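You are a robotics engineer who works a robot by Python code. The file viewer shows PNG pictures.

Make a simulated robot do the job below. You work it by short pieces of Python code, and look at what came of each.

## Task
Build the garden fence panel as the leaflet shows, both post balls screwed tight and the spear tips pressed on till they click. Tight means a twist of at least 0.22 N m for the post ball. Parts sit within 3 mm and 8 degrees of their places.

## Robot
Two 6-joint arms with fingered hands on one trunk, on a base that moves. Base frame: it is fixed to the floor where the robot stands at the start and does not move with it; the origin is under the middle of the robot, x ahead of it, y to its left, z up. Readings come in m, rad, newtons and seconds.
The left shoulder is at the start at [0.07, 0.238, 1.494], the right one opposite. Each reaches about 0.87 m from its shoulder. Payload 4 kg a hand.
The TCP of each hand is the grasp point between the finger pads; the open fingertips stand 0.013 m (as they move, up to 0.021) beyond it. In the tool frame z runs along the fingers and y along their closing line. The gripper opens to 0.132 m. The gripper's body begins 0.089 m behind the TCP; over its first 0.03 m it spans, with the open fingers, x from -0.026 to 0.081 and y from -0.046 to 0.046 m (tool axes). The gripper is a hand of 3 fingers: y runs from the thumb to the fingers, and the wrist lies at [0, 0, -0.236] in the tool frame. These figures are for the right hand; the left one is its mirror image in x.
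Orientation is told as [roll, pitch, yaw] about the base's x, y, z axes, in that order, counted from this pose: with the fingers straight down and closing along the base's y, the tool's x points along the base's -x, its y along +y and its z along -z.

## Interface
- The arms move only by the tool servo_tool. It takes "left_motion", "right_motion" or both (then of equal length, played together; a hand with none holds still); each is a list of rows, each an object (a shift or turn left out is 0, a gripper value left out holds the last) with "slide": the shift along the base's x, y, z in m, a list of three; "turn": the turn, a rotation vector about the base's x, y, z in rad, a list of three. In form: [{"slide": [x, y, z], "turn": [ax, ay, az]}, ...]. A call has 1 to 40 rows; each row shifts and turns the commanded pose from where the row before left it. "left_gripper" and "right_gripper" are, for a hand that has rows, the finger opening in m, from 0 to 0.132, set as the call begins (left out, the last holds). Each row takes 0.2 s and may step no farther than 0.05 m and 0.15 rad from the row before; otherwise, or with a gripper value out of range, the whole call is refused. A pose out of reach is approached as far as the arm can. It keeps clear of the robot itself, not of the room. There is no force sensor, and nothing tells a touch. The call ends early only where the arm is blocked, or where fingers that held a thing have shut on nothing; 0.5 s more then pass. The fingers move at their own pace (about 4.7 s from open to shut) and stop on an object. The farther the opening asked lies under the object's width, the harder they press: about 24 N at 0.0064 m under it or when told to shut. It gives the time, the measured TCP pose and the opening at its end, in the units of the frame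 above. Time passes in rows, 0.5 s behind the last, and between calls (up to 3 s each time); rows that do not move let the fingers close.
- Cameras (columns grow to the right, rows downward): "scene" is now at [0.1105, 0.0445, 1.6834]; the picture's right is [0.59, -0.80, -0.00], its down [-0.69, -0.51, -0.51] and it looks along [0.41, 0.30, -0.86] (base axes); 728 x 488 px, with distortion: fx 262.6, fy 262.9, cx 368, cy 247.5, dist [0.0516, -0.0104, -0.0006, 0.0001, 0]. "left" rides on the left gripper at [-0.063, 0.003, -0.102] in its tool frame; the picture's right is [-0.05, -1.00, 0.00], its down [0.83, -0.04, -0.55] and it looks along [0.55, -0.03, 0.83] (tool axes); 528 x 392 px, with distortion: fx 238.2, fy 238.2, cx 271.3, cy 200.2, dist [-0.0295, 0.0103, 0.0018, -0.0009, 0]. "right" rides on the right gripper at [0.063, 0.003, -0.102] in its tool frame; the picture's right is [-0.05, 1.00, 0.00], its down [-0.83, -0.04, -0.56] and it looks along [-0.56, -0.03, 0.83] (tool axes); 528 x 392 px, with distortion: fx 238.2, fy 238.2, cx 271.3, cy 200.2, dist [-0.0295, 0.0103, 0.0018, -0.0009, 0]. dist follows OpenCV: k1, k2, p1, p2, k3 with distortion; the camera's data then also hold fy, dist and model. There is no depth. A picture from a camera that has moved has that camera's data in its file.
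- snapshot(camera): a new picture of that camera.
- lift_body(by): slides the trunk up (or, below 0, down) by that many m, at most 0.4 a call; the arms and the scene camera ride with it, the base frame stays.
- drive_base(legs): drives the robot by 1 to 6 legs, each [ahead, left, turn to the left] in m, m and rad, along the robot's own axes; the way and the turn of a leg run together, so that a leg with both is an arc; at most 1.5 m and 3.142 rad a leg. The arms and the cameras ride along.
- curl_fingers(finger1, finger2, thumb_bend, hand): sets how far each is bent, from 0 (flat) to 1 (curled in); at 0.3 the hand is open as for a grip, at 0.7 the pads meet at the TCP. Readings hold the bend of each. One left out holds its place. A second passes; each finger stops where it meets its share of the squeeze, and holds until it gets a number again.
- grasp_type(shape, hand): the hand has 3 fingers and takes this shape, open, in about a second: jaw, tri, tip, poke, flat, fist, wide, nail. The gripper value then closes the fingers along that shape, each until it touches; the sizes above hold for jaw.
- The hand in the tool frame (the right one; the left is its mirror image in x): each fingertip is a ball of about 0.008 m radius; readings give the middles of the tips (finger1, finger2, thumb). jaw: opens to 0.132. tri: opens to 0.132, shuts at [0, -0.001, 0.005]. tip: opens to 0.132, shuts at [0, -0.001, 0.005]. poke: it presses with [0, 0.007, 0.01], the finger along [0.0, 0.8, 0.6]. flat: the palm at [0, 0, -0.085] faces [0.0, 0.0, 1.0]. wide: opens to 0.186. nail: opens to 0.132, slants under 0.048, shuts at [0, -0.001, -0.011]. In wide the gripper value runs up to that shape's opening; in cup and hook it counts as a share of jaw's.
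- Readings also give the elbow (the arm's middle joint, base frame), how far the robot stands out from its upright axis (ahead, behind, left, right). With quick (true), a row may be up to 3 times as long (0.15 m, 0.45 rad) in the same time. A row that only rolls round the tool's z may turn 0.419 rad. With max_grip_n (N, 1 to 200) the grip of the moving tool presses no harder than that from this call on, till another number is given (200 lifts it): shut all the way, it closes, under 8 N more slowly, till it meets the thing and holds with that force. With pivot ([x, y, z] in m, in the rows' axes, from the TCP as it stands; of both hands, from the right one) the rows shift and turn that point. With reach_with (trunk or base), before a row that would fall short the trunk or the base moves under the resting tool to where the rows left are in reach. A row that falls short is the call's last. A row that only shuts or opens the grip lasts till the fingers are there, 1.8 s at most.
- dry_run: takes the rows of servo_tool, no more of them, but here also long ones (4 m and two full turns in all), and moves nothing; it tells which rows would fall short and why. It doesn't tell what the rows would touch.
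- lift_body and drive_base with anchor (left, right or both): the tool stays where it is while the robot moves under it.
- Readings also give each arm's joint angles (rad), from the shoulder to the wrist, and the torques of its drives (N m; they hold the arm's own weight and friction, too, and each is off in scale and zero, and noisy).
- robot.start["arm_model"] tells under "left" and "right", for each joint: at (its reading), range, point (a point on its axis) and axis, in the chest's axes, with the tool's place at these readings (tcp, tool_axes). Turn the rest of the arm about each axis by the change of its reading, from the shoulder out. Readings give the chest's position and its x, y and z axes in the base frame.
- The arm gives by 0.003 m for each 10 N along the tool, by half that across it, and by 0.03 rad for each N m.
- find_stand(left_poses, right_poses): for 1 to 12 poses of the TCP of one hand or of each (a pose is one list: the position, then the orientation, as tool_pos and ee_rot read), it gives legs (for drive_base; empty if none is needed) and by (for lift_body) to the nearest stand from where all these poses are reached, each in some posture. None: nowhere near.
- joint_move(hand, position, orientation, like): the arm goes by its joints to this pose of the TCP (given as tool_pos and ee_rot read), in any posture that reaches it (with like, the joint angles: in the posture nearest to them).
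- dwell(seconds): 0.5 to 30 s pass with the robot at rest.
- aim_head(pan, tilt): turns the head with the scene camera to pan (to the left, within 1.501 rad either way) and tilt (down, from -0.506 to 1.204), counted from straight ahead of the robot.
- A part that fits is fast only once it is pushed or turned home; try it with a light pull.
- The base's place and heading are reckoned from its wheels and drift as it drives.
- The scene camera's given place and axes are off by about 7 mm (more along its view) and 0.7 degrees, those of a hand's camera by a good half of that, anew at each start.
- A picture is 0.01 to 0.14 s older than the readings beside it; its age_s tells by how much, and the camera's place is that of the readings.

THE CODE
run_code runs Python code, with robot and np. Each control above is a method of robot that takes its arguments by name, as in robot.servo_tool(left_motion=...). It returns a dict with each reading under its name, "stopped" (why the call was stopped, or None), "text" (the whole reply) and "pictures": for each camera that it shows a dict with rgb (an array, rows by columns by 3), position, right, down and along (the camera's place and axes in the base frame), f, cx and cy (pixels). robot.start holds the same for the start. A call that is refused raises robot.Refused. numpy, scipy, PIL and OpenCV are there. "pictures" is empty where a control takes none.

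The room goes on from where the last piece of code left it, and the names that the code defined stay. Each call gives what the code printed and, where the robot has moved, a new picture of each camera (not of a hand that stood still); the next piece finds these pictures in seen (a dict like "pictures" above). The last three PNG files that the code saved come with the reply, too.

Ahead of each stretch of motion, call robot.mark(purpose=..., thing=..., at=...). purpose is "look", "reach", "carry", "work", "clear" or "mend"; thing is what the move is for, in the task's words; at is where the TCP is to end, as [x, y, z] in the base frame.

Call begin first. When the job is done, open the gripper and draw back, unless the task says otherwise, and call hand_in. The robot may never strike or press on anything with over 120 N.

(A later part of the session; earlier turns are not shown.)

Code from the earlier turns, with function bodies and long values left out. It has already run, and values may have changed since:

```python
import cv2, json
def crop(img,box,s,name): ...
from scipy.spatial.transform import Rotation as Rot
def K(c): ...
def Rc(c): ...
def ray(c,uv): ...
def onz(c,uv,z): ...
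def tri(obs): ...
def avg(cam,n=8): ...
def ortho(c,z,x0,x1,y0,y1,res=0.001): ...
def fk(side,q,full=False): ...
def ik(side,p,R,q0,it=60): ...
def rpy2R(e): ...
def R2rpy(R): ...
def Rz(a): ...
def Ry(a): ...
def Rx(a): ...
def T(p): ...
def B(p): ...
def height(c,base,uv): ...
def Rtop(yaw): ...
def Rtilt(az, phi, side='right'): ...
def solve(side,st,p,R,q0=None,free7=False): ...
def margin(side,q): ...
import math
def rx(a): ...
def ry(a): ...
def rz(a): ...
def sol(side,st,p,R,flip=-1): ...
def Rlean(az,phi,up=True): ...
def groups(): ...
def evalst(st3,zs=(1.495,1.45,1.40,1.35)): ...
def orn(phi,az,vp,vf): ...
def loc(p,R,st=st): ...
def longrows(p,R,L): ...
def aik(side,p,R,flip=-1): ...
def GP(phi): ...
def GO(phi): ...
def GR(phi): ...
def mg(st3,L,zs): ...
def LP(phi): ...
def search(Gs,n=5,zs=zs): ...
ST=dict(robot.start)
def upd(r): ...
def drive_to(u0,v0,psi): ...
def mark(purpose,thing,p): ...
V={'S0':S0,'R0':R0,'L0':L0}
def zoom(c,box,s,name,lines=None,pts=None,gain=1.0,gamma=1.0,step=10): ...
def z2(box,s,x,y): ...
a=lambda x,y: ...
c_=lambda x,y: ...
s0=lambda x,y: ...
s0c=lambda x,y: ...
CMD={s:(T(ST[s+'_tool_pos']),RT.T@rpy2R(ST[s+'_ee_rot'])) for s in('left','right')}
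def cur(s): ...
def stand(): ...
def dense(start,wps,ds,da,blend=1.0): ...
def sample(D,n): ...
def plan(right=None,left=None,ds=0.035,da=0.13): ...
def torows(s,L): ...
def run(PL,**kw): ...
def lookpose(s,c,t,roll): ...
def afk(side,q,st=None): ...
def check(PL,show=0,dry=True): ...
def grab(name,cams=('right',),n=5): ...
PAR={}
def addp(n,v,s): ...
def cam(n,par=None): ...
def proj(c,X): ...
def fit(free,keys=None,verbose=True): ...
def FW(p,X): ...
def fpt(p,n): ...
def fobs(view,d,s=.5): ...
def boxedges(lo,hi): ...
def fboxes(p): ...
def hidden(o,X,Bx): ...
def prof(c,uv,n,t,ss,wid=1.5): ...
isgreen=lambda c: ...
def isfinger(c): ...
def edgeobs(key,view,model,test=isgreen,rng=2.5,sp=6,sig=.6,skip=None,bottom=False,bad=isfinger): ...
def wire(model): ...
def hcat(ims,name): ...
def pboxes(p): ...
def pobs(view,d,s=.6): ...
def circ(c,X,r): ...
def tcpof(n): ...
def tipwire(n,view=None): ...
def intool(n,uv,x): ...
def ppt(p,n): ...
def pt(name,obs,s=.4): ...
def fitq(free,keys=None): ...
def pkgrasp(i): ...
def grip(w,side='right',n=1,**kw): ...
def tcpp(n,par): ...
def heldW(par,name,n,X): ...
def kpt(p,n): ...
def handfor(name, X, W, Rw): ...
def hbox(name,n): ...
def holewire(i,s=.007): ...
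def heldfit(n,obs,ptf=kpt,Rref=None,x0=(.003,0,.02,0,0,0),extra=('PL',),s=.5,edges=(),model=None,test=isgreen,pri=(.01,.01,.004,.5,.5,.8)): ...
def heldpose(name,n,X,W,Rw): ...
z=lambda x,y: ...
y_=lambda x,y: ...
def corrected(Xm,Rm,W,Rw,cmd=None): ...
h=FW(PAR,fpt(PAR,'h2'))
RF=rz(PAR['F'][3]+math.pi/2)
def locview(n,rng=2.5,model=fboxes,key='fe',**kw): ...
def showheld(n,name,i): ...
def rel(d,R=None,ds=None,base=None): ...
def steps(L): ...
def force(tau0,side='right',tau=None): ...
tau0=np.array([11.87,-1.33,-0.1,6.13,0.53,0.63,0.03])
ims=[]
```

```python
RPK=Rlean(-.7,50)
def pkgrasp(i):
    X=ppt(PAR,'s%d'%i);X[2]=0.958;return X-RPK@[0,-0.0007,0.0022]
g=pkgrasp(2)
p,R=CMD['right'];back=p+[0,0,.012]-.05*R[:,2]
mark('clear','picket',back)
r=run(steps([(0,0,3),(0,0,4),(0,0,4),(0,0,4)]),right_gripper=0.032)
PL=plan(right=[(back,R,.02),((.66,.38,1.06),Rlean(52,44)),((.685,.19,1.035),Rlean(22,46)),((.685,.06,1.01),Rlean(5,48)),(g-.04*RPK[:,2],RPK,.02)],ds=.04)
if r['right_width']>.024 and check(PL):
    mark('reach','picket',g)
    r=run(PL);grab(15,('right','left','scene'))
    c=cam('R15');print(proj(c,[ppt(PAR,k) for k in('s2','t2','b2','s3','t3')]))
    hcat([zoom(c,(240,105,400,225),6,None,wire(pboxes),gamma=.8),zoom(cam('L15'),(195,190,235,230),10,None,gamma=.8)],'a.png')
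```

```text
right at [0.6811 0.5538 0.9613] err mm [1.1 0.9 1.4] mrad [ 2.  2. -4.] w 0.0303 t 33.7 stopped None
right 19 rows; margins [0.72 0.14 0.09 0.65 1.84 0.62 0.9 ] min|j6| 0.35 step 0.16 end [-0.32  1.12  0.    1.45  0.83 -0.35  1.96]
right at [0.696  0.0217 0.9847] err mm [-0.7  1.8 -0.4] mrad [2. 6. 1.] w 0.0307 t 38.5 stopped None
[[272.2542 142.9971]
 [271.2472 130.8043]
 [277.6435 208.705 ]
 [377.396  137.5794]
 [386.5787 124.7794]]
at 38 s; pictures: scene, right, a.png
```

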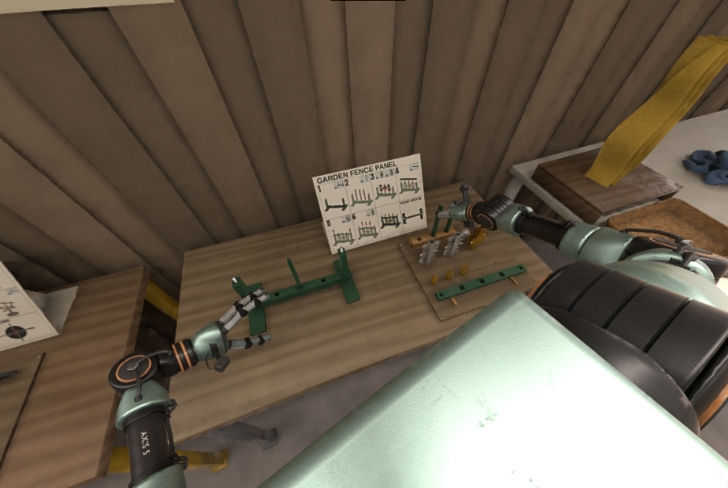

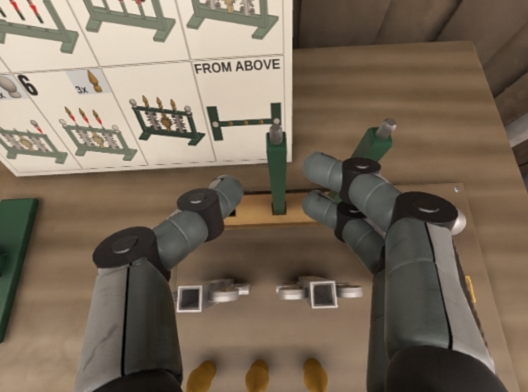

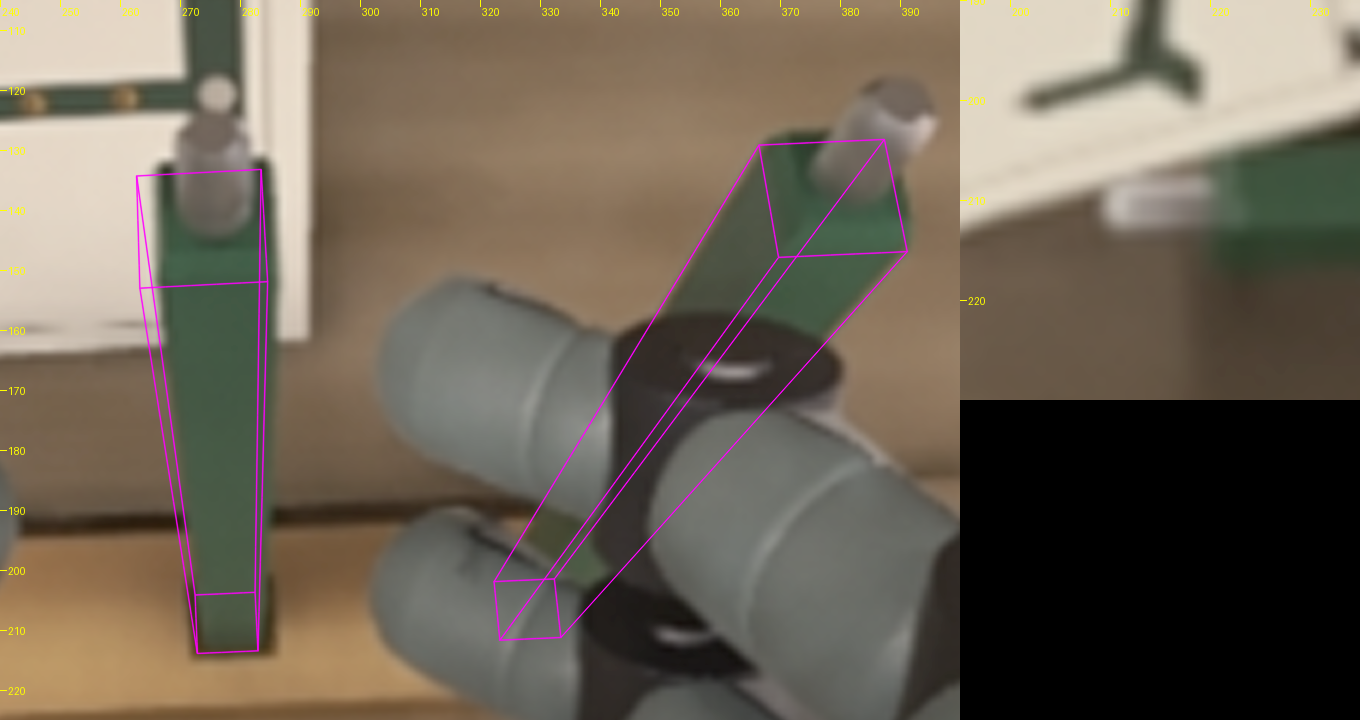

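```python
g=pkgrasp(2)+[.0015,-.003,0]
r=run(plan(right=[(g,RPK)],ds=.012),right_gripper=0.026);grab(16)
zoom(cam('R16'),(220,135,330,250),5,'a.png',gamma=.8)
```

```text
right at [0.7278 0.0181 0.9594] err mm [-1.   1.6 -0. ] mrad [2. 6. 1.] w 0.0263 t 40.0 stopped None
at 40 s; pictures: scene, right, a.png
```

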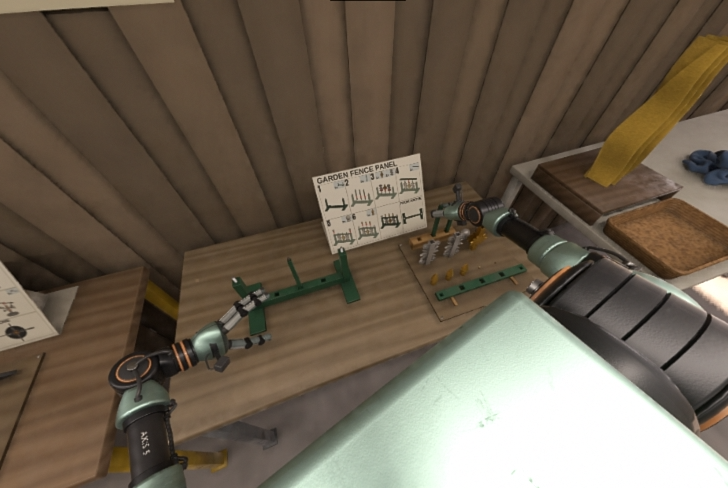

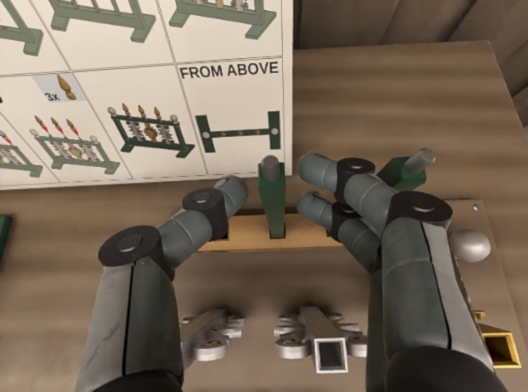

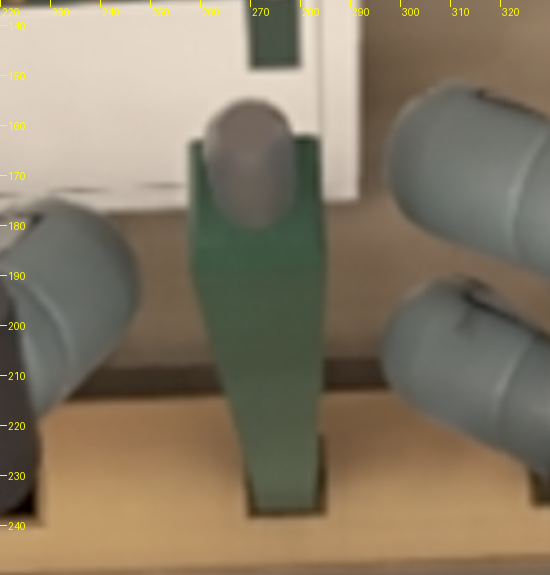

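```python
r=grip(0.0,max_grip_n=8);grab(17)
h=FW(PAR,fpt(PAR,'h1'))
if 0.006<r['right_width']<0.014:
    mark('carry','picket',(h[0],h[1],.96))
    r=run(plan(right=[(g+[0,0,.05],RPK)],ds=.011));grab(18,('right','left','scene'));print(ST['right_fingertips'])
    hcat([zoom(cam('R17'),(240,145,305,245),5,None,gamma=.8,gain=1.7),zoom(cam('R18'),(240,145,305,245),7,None,gamma=.8,gain=1.7),zoom(cam('L18'),(210,30,270,80),7,None,gamma=.8),zoom(cam('S18'),(415,200,455,245),7,None,gamma=.8)],'a.png')
```

```text
right at [0.7278 0.0179 0.9592] err mm [-1.   1.4 -0.2] mrad [ 2.  7. -0.] w 0.0096 t 41.4 stopped None
[[0.0114, 0.0112, 0.0048], [-0.0113, 0.0132, 0.0049], [-0.0003, -0.0119, 0.004]]
right at [0.7301 0.0166 1.0108] err mm [1.3 0.1 1.4] mrad [ 1.  6. -1.] w 0.0068 t 42.9 stopped None
[[0.0122, 0.0085, 0.0037], [-0.012, 0.0119, 0.0044], [0.0002, -0.01, 0.0033]]
at 43 s; pictures: scene, right, a.png
```

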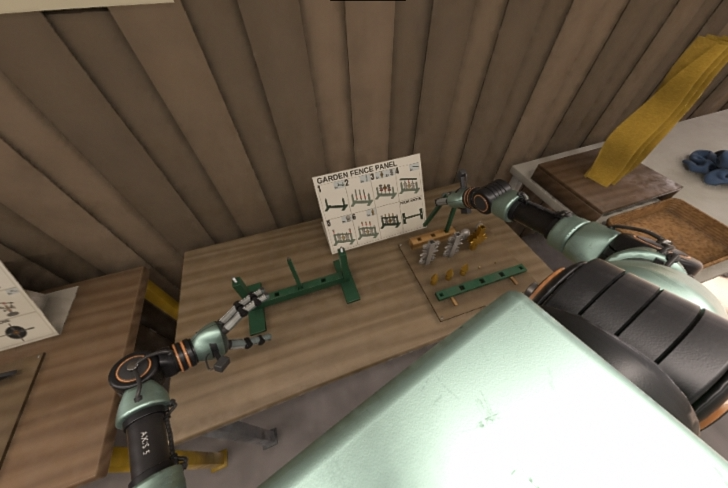

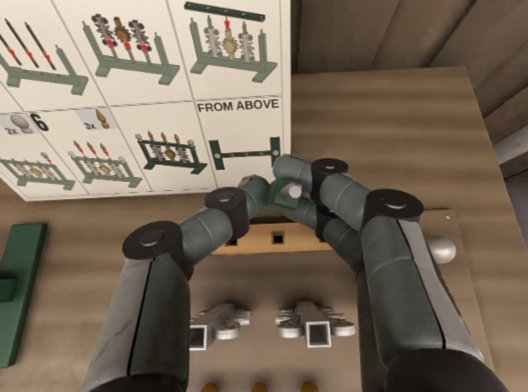

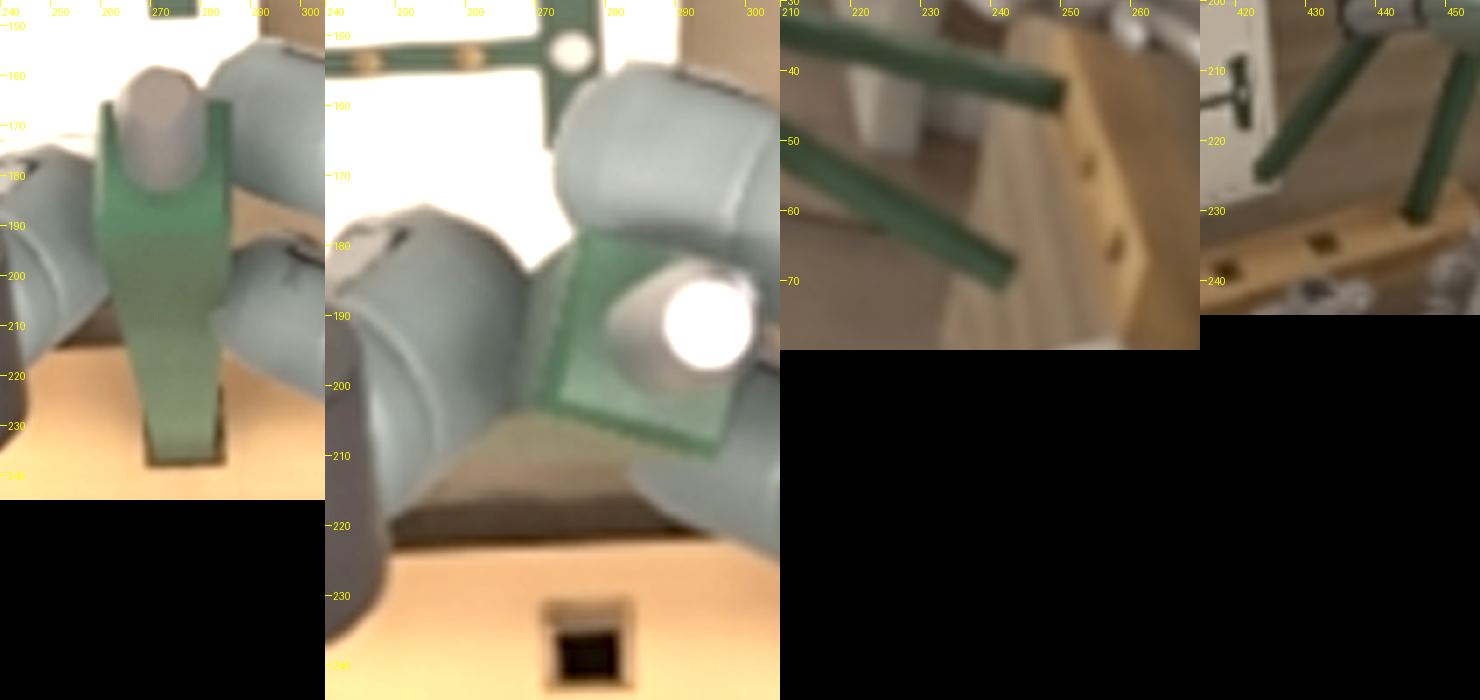

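```python
z=lambda x,y:z2((240,145),7,x-325,y)
heldfit(18,{'R':{'c++':z(582,225),'c-+':z(533,410),'c--':z(717,460),'t':z(708,324)},'L':{'b':z2((210,30),7,1011-780,276)},'S':{'b':z2((415,200),7,1263-1200,178)}},extra=())
print(heldW(PAR,'H18','R18',[kpt(PAR,'b'),kpt(PAR,'s')]))
r=upd(robot.dwell(seconds=0.5));print(r['t'],r['right_width'],r['right_fingertips'])
grab(19,('right','left'))
W_=wire(hbox('H18',18))
hcat([zoom(cam('R19'),(240,145,305,245),5,None,W_,gamma=.8,gain=1.3),zoom(cam('L19'),(210,30,270,80),7,None,W_,gamma=.8)],'a.png')
for i in(1,3):
    p,R=handfor('H18',kpt(PAR,'b'),FW(PAR,fpt(PAR,'h%d'%i))+[0,0,-.028],RF);print(i,p,R[:,2],R[:,1],*sol('right',stand(),p,R))
```

```text
H18 [-0.0085 -0.0046  0.0194  0.2123 -0.2119 -0.2918] +- [ 0.3  0.1  1.  10.6  8.2 16.1]
{'H18R': (4, 0.19), 'H18L': (1, 0.36), 'H18S': (1, 0.34)}
[[0.7646 0.0448 0.8525]
 [0.7217 0.012  1.0302]]
43.4 0.0067 [[0.0122, 0.0085, 0.0037], [-0.012, 0.0119, 0.0044], [0.0002, -0.01, 0.0033]]
1 [0.6819 0.6412 0.9628] [-0.0301  0.6076 -0.7937] [0.9432 0.28   0.1786] [ 0.7596 -0.1333  0.      0.7574  0.5428 -1.357  -0.0959] [1.9115 0.1596 0.135  0.7225 2.3196 0.6501 2.9061]
3 [0.6795 0.4822 0.9628] [-0.0301  0.6076 -0.7937] [0.9432 0.28   0.1786] [ 0.5711  0.1576  0.      1.0731  0.7816 -1.5622 -0.1574] [1.723  0.3939 0.4216 1.0382 2.0807 0.4449 2.8446]
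at 43 s; pictures: scene, a.png
```

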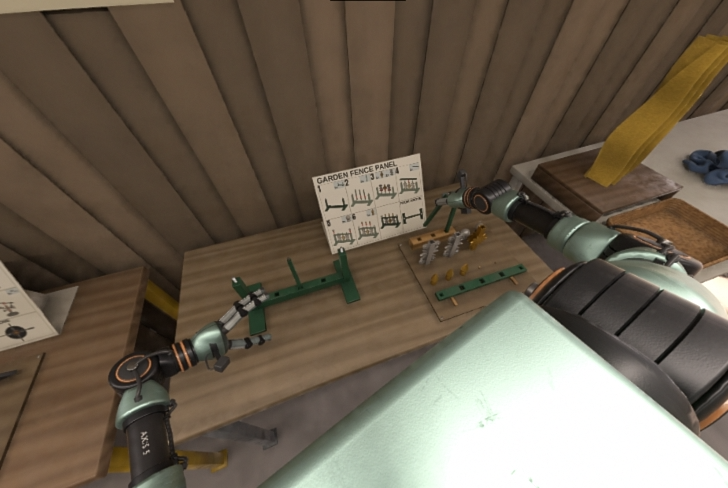

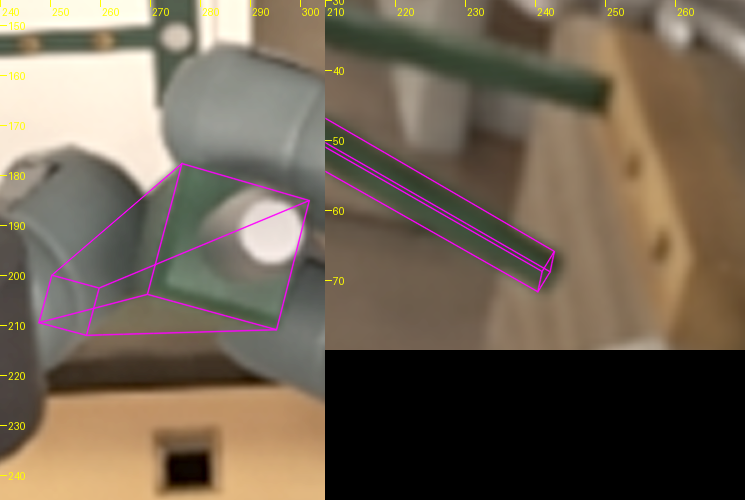

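```python
b=kpt(PAR,'b');h=FW(PAR,fpt(PAR,'h1'));H='H18'
Rn=cv2.Rodrigues(PAR[H][3:])[0]
def mix(A,Bm,s): return Rot.from_rotvec(s*Rot.from_matrix(Bm@A.T).as_rotvec()).as_matrix()@A
PL=plan(right=[handfor(H,b,(.755,.16,.875),mix(Rn,RF,.4)),handfor(H,b,(.75,.30,.895),mix(Rn,RF,.78)),handfor(H,b,(.74,.43,.90),RF),handfor(H,b,(.725,.57,.895),RF),handfor(H,b,h+[.012,-.012,.045],RF),handfor(H,b,h+[0,0,.014],RF)+(.015,)],da=.11,ds=.033)
if check(PL):
    r=run(PL);grab(20,('right','left','scene'),8);print(ST['right_fingertips'])
    for c in'RLS':locview(c+'20')
    W_=wire(hbox(H,20))+holewire(1)
    hcat([zoom(cam('R20'),(250,165,310,225),7,None,gamma=.8,gain=1.5),zoom(cam('L20'),(315,245,355,275),12,None,gamma=.8,gain=1.5),zoom(cam('L20'),(160,255,200,295),12,None,gamma=.8,gain=1.5)],'a.png')
    hcat([zoom(cam('L20'),(160,235,360,300),5,None,W_,gamma=.8,gain=1.3),zoom(cam('S20'),(250,255,290,305),8,None,W_,gamma=.8,gain=1.3)],'b.png')
```

```text
right 28 rows; margins [1.   0.15 0.24 0.88 1.36 0.3  1.32] min|j6| 0.47 step 0.21 end [ 0.74 -0.14  0.    0.92  0.52 -1.48 -0.02]
right at [0.6837 0.6414 1.0052] err mm [1.8 0.2 0.4] mrad [-4.  2. -3.] w 0.0064 t 50.0 stopped None
[[0.0122, 0.0085, 0.0037], [-0.012, 0.0119, 0.0044], [0.0002, -0.01, 0.0033]]
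at 50 s; pictures: scene, right, a.png, b.png
```

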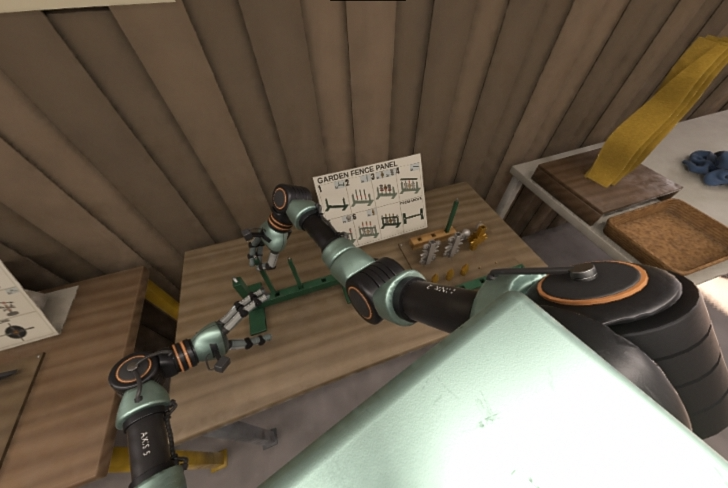

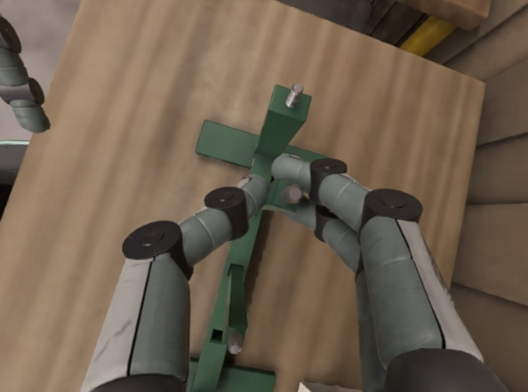

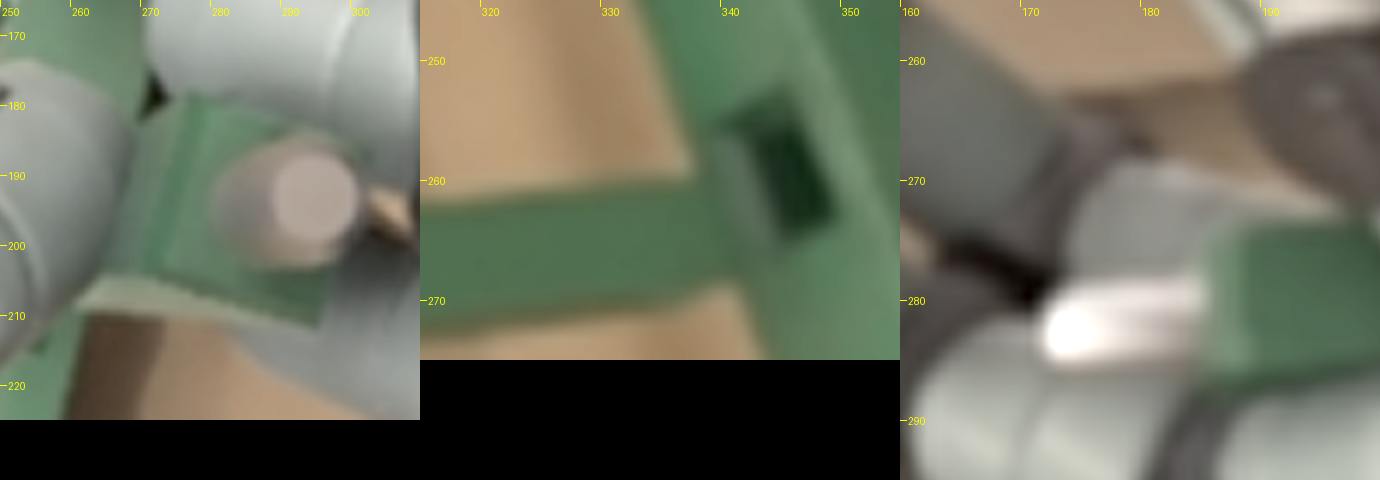

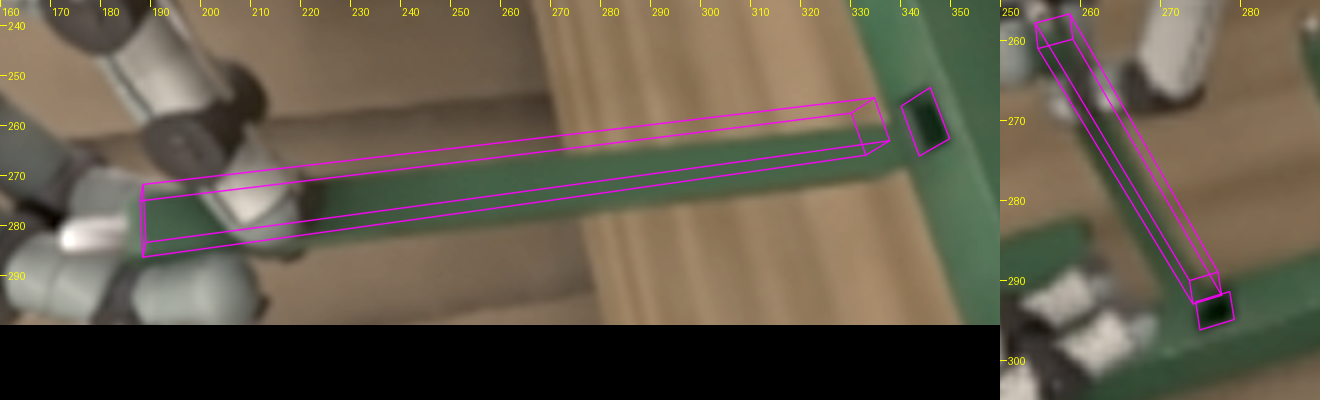

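```python
def diffview(n,ref,box,s,k=4,lines=None):
    c=cam(n);A=c['rgb'].astype(float);Bq=V[ref]['rgb'].astype(float);x0,y0,x1,y1=box
    g_=np.median((A[y0:y1,x0:x1]+1)/(Bq[y0:y1,x0:x1]+1),axis=(0,1));c['rgb']=np.clip(128+k*(A-Bq*g_),0,255).astype(np.uint8)
    return zoom(c,box,s,None,lines)
z=lambda x,y:z2((250,165),7,x,y);y_=lambda x,y:z2((315,245),12,x-420,y)
heldfit(20,{'R':{'c++':z(186,95),'c-+':z(138,275),'c--':z(320,329),'t':z(314,197)},'L':{'t':z2((160,255),12,1060-900,333),'b+-':y_(662,309)}},x0=PAR['H18'],edges='LS',extra=())
Xm,Rm=heldpose('H20',20,b,h,RF)
W_=wire(hbox('H20',20))+holewire(1,.0075)
hcat([diffview('L20','L15',(320,248,355,275),12),diffview('L20','L15',(320,248,355,275),12,lines=W_),diffview('S20','S15',(260,275,285,300),12),diffview('S20','S15',(260,275,285,300),12,lines=W_)],'a.png')
zoom(cam('R20'),(235,165,310,225),8,'b.png',W_,gamma=.8,gain=1.5)
```

```text
H20 [-0.0063 -0.0052  0.0201  0.2156 -0.2382 -0.2992] +- [ 0.2  0.1  0.5  7.2  3.5 15.4]
{'H20R': (4, 0.36), 'H20L': (2, 1.0), 'heL20': (19, 0.11), 'heS20': (11, 0.36)}
offset mm [-0.1  6.3 14.1] rot deg [ 1.3  0.4 -0.4]
at 50 s; pictures: a.png, b.png
```

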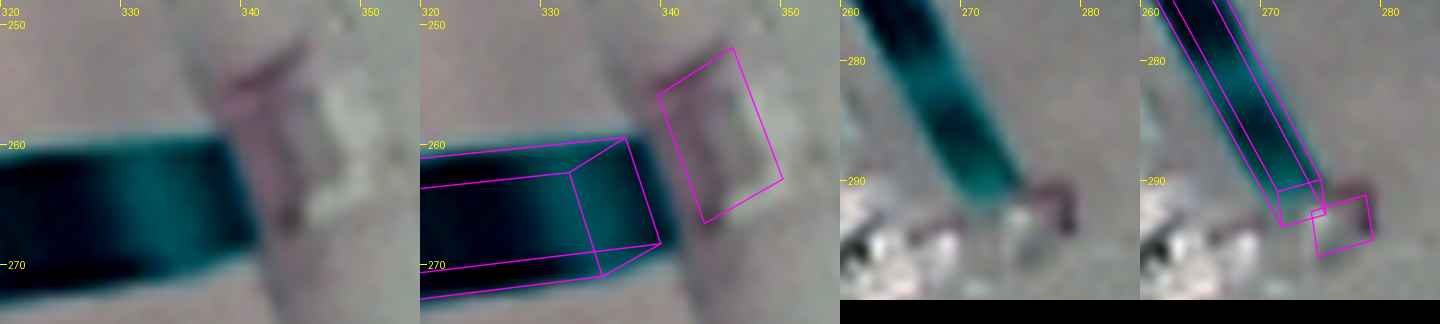

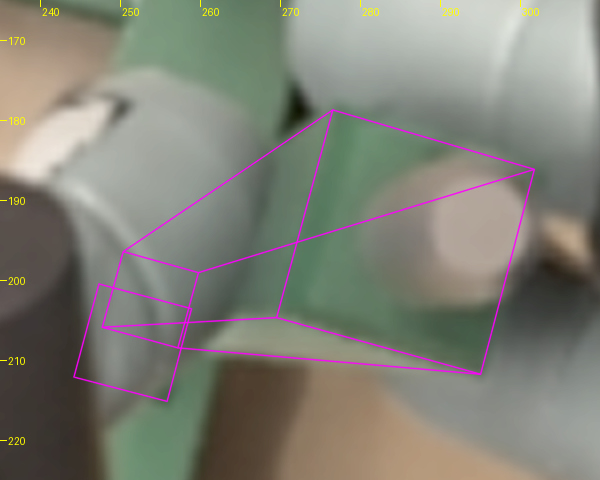

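```python
PL=plan(right=[corrected(Xm,Rm,h+[0,0,.0025],RF)],ds=.006)
r=run(PL);grab(21,('right','left','scene'),8);print(ST['right_fingertips']);tau0=np.array(ST['right_joint torques'])
for c in'RLS':locview(c+'21')
Xm,Rm=heldpose('H20',21,b,h,RF)
W_=wire(hbox('H20',21))+holewire(1,.0075)
hcat([zoom(cam('L21'),(325,245,357,275),12,None,w,gamma=.8,gain=1.7) for w in(None,W_)]+[zoom(cam('S21'),(262,275,287,300),12,None,w,gamma=.8,gain=1.7) for w in(None,W_)],'a.png')
```

```text
right at [0.6814 0.6381 0.9939] err mm [ 0.8 -0.5  0.7] mrad [-5.  0. -2.] w 0.0064 t 51.1 stopped None
[[0.0122, 0.0085, 0.0037], [-0.012, 0.0119, 0.0044], [0.0002, -0.01, 0.0033]]
offset mm [-0.1  0.3  3.2] rot deg [-0.  -0.1  0.1]
at 51 s; pictures: scene, right, a.png
```

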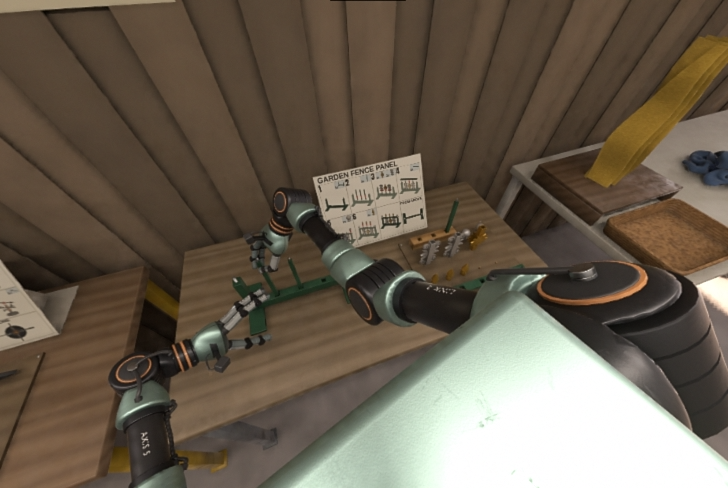

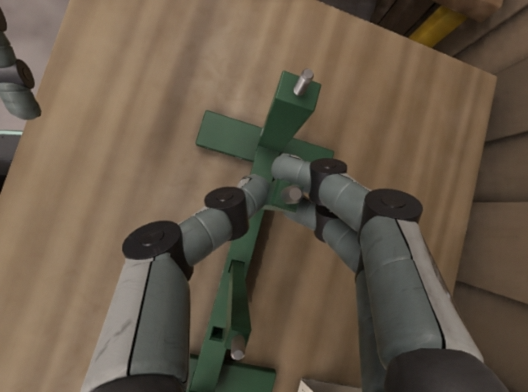

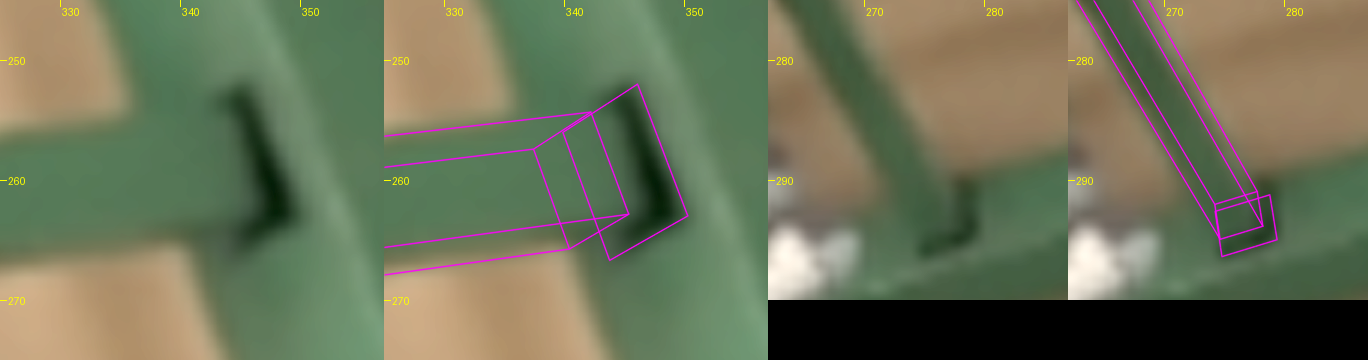

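```python
r=run(steps([(0,-.3,-2),(0,-.3,-5),(0,-.3,-8)]));f=force(tau0);print(f)
if f[2]<2.0:
    r=run(steps([(0,0,-5),(0,0,-11),(0,0,-17),(0,0,-21),(0,0,-23.5),(0,0,-25.5)]));print(force(tau0))
grab(22,('right','left','scene'));print(ST['right_fingertips'])
for c in'RLS':locview(c+'22')
Xm,Rm=heldpose('H20',22,b,h,RF)
W_=wire(hbox('H20',22))+holewire(1,.0075)
zoom(cam('L22'),(160,185,360,300),6,'a.png',W_,gamma=.8,gain=1.3)
```

```text
right at [0.6804 0.6392 0.9854] err mm [-0.2  1.   0.2] mrad [-5.  0. -2.] w 0.0058 t 52.2 stopped None
[ 0.2  0.1 -0.5]
right at [0.682  0.6385 0.9606] err mm [1.3 0.3 0.9] mrad [-5.  0. -2.] w 0.0048 t 53.5 stopped None
[ 0.1 -0.4  2.4]
[[0.0123, 0.0062, 0.0038], [-0.0121, 0.0108, 0.0052], [-0.0006, -0.0101, 0.0046]]
offset mm [ -0.5   0.7 -29.5] rot deg [-0.1 -0.1  0.1]
at 54 s; pictures: scene, right, a.png
```

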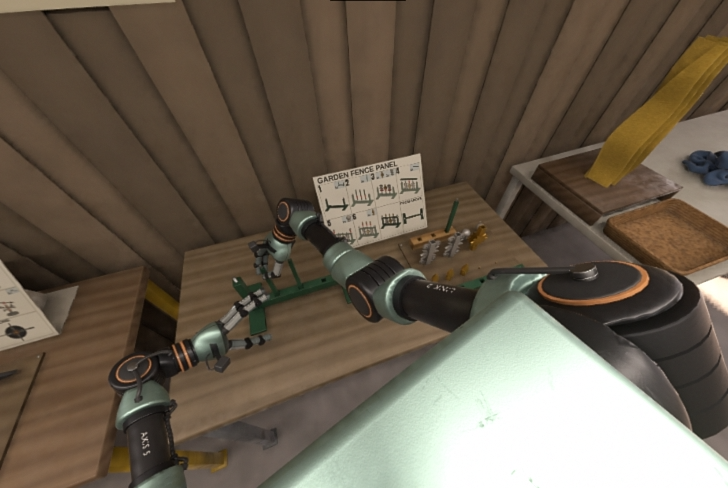

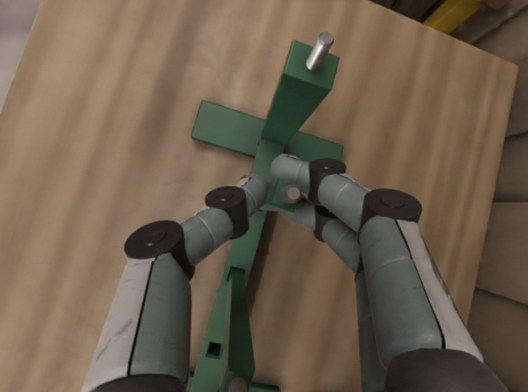

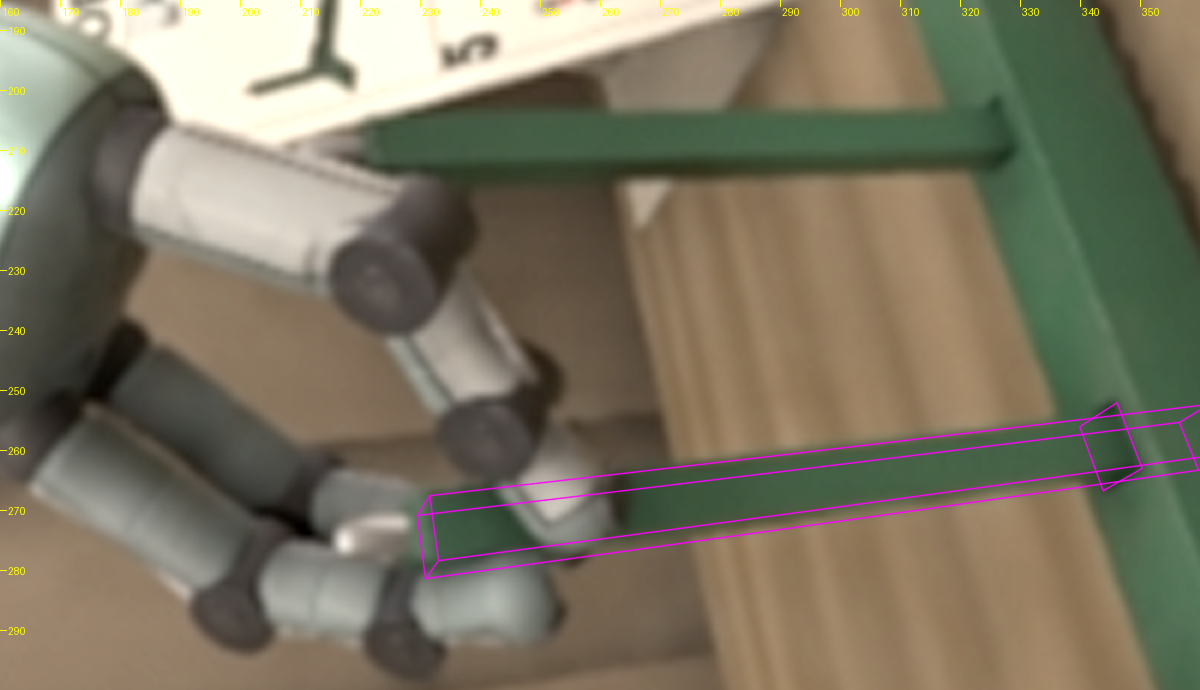

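```python
def pkgrasp(i):
    X=ppt(PAR,'s%d'%i);X[2]=0.958;return X-RPK@[0,-0.0007,0.004]
g=pkgrasp(3)+[.0015,-.002,0]
p,R=CMD['right'];back=p+[0,0,.025]-.04*R[:,2]
mark('clear','picket',back)
r=run(steps([(0,0,1),(0,0,1.5),(0,0,1.5),(0,0,1.5)]),right_gripper=0.034)
PL=plan(right=[(back,R,.02),((.685,.52,1.06),Rlean(80,38)),((.69,.38,1.06),Rlean(55,42)),((.695,.19,1.03),Rlean(26,45)),((.69,.02,1.0),Rlean(7,48)),(g-.035*RPK[:,2],RPK,.02)],ds=.04)
if r['right_width']>.024 and check(PL):
    mark('reach','picket',g)
    r=run(PL,right_gripper=0.028);grab(23,('right','left','scene'))
    c=cam('R23');print(proj(c,[ppt(PAR,k) for k in('s3','t3','b3')]))
    hcat([zoom(c,(240,115,320,225),6,None,wire(pboxes),gamma=.8),zoom(cam('L23'),(195,190,255,290),6,None,gamma=.8)],'a.png')
```

```text
right at [0.6819 0.6392 0.9606] err mm [ 1.2  1.  -0.6] mrad [-5.  0. -2.] w 0.033 t 54.8 stopped None
right 24 rows; margins [0.75 0.15 0.1  0.76 1.47 0.35 1.42] min|j6| 0.29 step 0.15 end [-0.27  1.13  0.    1.25  1.39 -0.31  1.38]
right at [ 0.7001 -0.0412  0.9831] err mm [0.  0.7 0. ] mrad [-1.  2. -3.] w 0.029 t 60.7 stopped None
[[268.2338 146.114 ]
 [266.8136 133.6684]
 [275.6926 211.763 ]]
at 61 s; pictures: scene, right, a.png
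```

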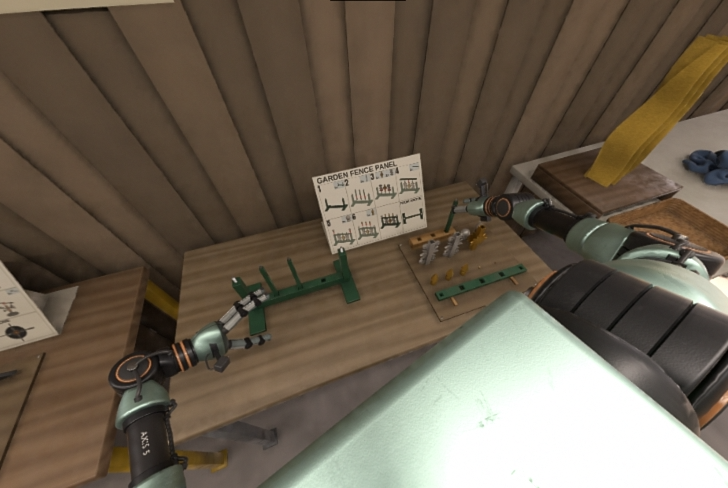

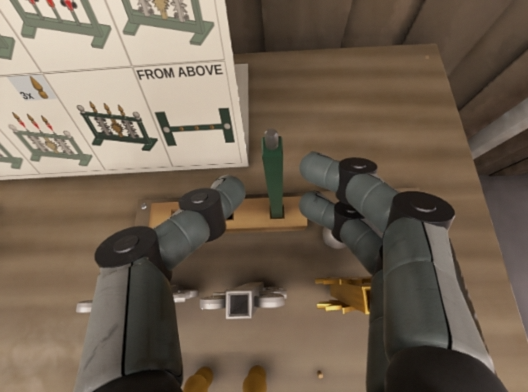

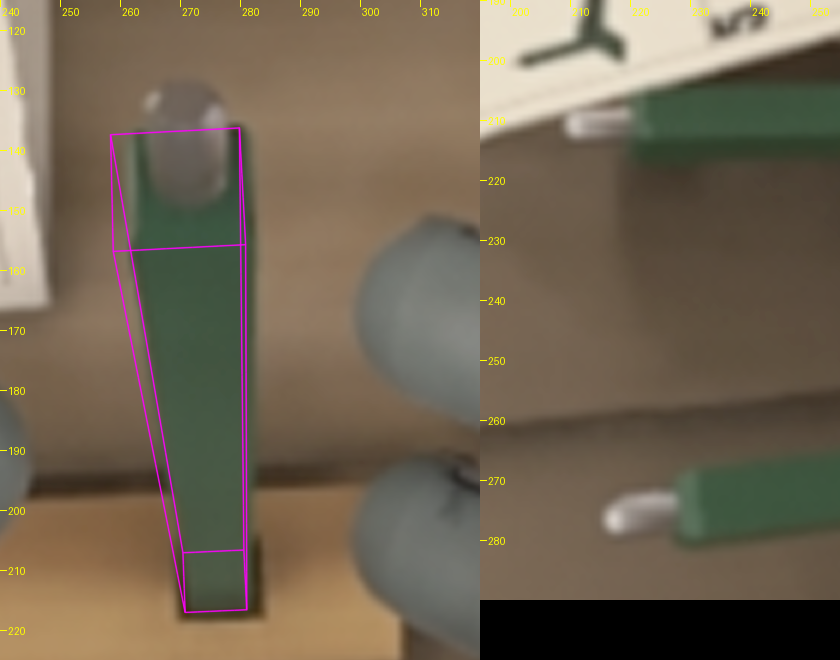

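```python
g=pkgrasp(3)+[.0004,-.002,0]
r=run(plan(right=[(g,RPK)],ds=.012),right_gripper=0.024);grab(24)
r=grip(0.0,max_grip_n=8);grab(25)
h=FW(PAR,fpt(PAR,'h3'))
if 0.007<r['right_width']<0.014:
    mark('carry','picket',(h[0],h[1],.96))
    r=run(plan(right=[(g+[0,0,.05],RPK)],ds=.011));grab(26,('right','left','scene'));print(ST['right_fingertips'])
    hcat([zoom(cam('R25'),(240,145,305,245),5,None,gamma=.8,gain=1.3),zoom(cam('R26'),(240,145,305,245),7,None,gamma=.8,gain=1.3),zoom(cam('L26'),(210,20,270,70),7,None,gamma=.8),zoom(cam('S26'),(425,195,465,240),7,None,gamma=.8)],'a.png')
```

```text
right at [ 0.7259 -0.0404  0.9621] err mm [0.1 1.7 1.5] mrad [ 1.  2. -2.] w 0.0224 t 61.9 stopped None
right at [ 0.7256 -0.0406  0.9616] err mm [-0.1  1.6  1. ] mrad [-1.  2. -3.] w 0.0066 t 63.1 stopped None
[[0.0117, 0.0122, 0.0051], [-0.0126, 0.0119, 0.0051], [-0.0002, -0.012, 0.0046]]
at 63 s; pictures: scene, right
```

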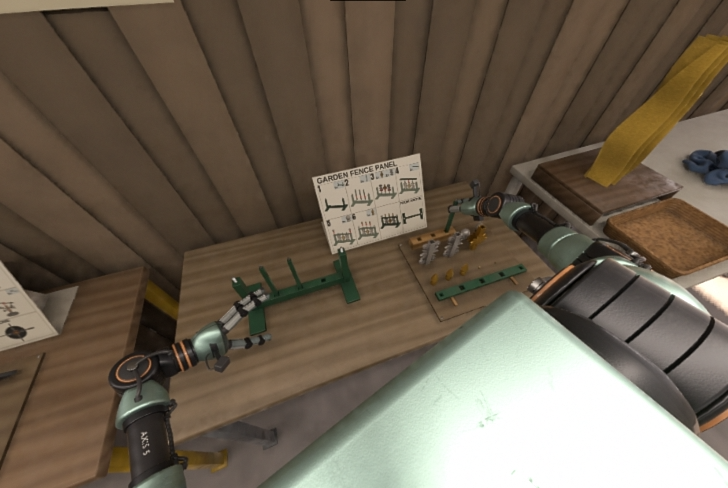

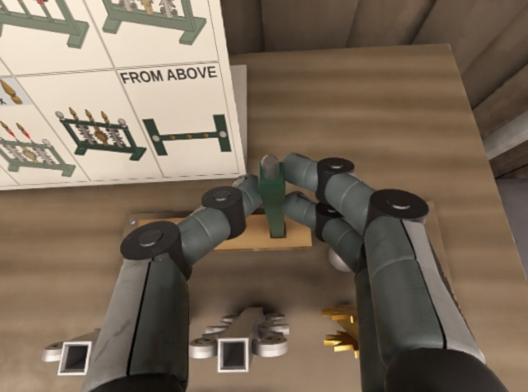

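```python
mark('carry','picket',(h[0],h[1],.96))
r=run(plan(right=[(g+[0,0,.05],RPK)],ds=.011));grab(26,('right','left','scene'));print(ST['right_fingertips'])
hcat([zoom(cam('R25'),(240,145,305,245),5,None,gamma=.8,gain=1.3),zoom(cam('R26'),(240,145,305,245),7,None,gamma=.8,gain=1.3),zoom(cam('L26'),(210,20,270,70),7,None,gamma=.8),zoom(cam('S26'),(425,195,465,240),7,None,gamma=.8)],'a.png')
```

```text
right at [ 0.7253 -0.0409  1.0107] err mm [-0.4  1.3  0.1] mrad [ 1.  2. -2.] w 0.0068 t 64.7 stopped None
[[0.0117, 0.0122, 0.0051], [-0.0126, 0.0119, 0.0051], [-0.0002, -0.012, 0.0046]]
at 65 s; pictures: scene, right, a.png
```

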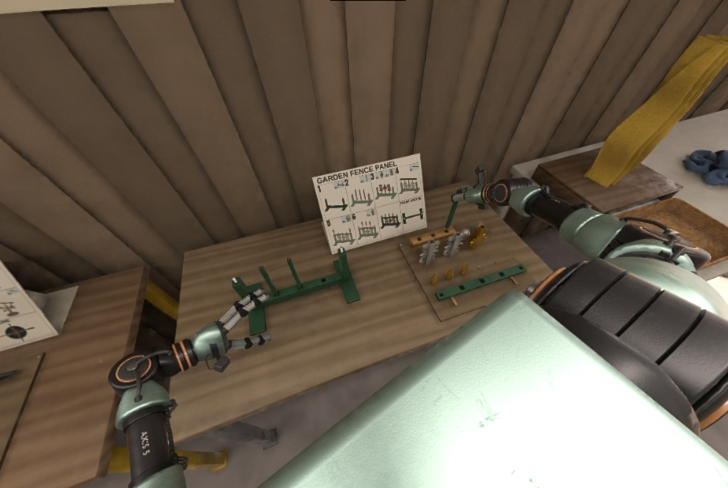

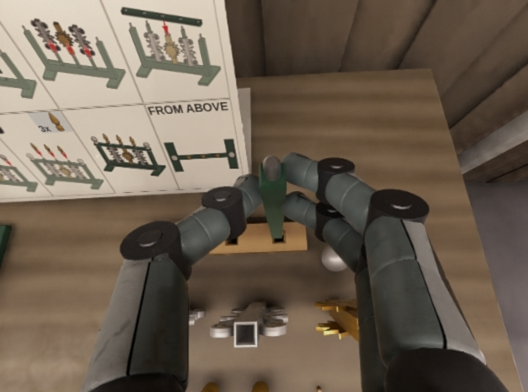

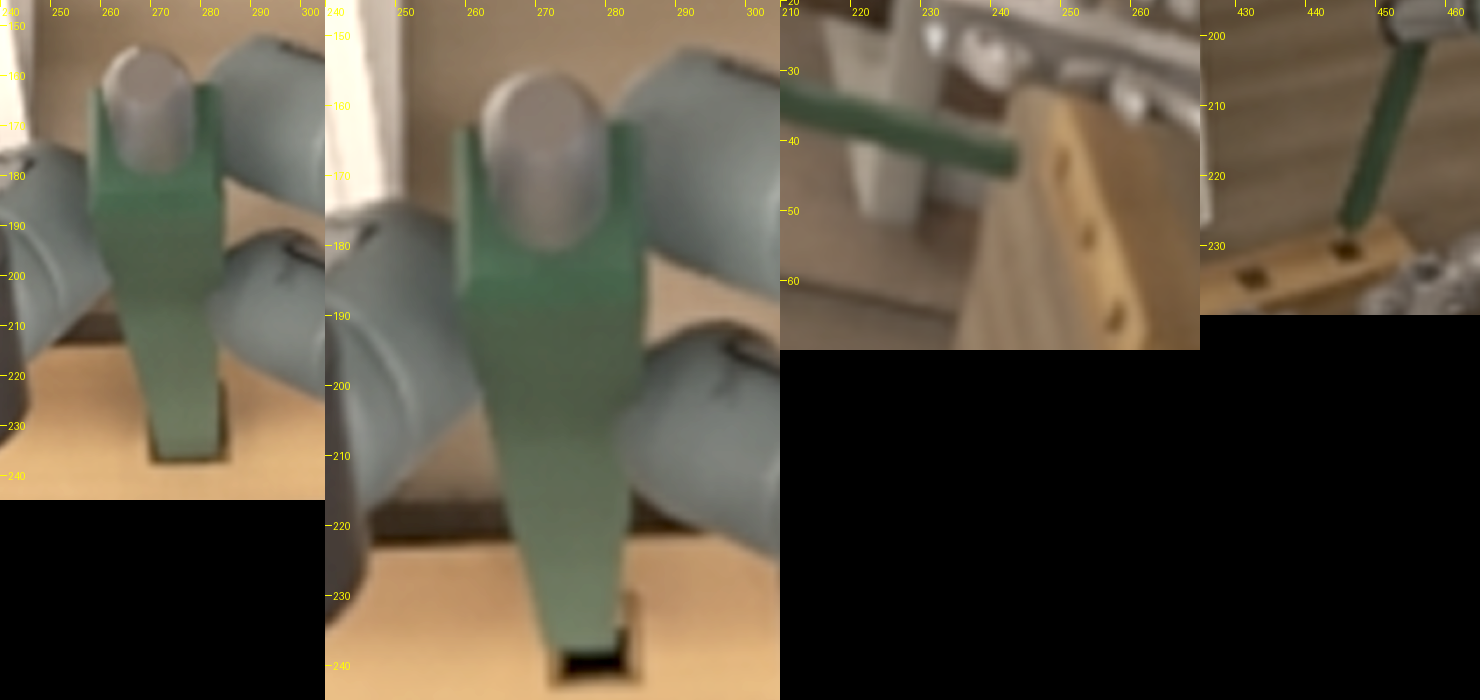

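```python
z=lambda x,y:z2((240,145),7,x-325,y)
R26={'c++':z(453,127),'c+-':z(640,120),'c-+':z(457,310),'c--':z(648,303),'t':z(543,122),'b-+':z(548,652),'b--':z(617,650)}
heldfit(26,{'R':R26,'L':{'b':z2((210,20),7,1018-780,162)}},extra=())
H='H26'
PL=plan(right=[handfor(H,b,(.74,.07,.86),rz(.35)),handfor(H,b,(.745,.19,.875),rz(.85)),handfor(H,b,(.745,.31,.89),rz(1.35)),handfor(H,b,(.735,.43,.885),RF),handfor(H,b,h+[.012,-.004,.035],RF),handfor(H,b,h+[0,0,.008],RF)+(.014,)],da=.11,ds=.033)
if check(PL):
    r=run(PL);grab(27,('right','left','scene'),8);print(ST['right_fingertips']);tau0=np.array(ST['right_joint torques'])
    for c in'RLS':locview(c+'27')
    heldpose(H,27,b,h,RF)
    W_=wire(hbox(H,27))+holewire(3,.0075)
    hcat([zoom(cam('R27'),(250,150,300,245),7,None,w,gamma=.8,gain=1.5) for w in(None,W_)]+[zoom(cam('L27'),(170,140,320,185),5,None,W_,gamma=.8,gain=1.3)],'a.png')
```

```text
H26 [ 0.0007 -0.0001  0.0219  0.0074 -0.0163 -0.0196] +- [ 0.4  0.1  1.   2.2  2.7 14.3]
{'H26R': (7, 0.24), 'H26L': (1, 0.34)}
right 22 rows; margins [1.   0.46 0.19 0.92 1.3  0.42 1.67] min|j6| 0.42 step 0.12 end [ 0.51  0.24  0.    1.15  1.06 -1.52  0.17]
right at [0.6816 0.4783 0.9995] err mm [0.2 0.3 1.3] mrad [ 2.  2. -2.] w 0.0071 t 69.5 stopped None
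[[0.0118, 0.008, 0.0038], [-0.0126, 0.0119, 0.0051], [0.0, -0.0096, 0.0023]]
offset mm [-0.1  0.2  9. ] rot deg [ 0.1  0.1 -0.1]
at 69 s; pictures: scene, right, a.png
```

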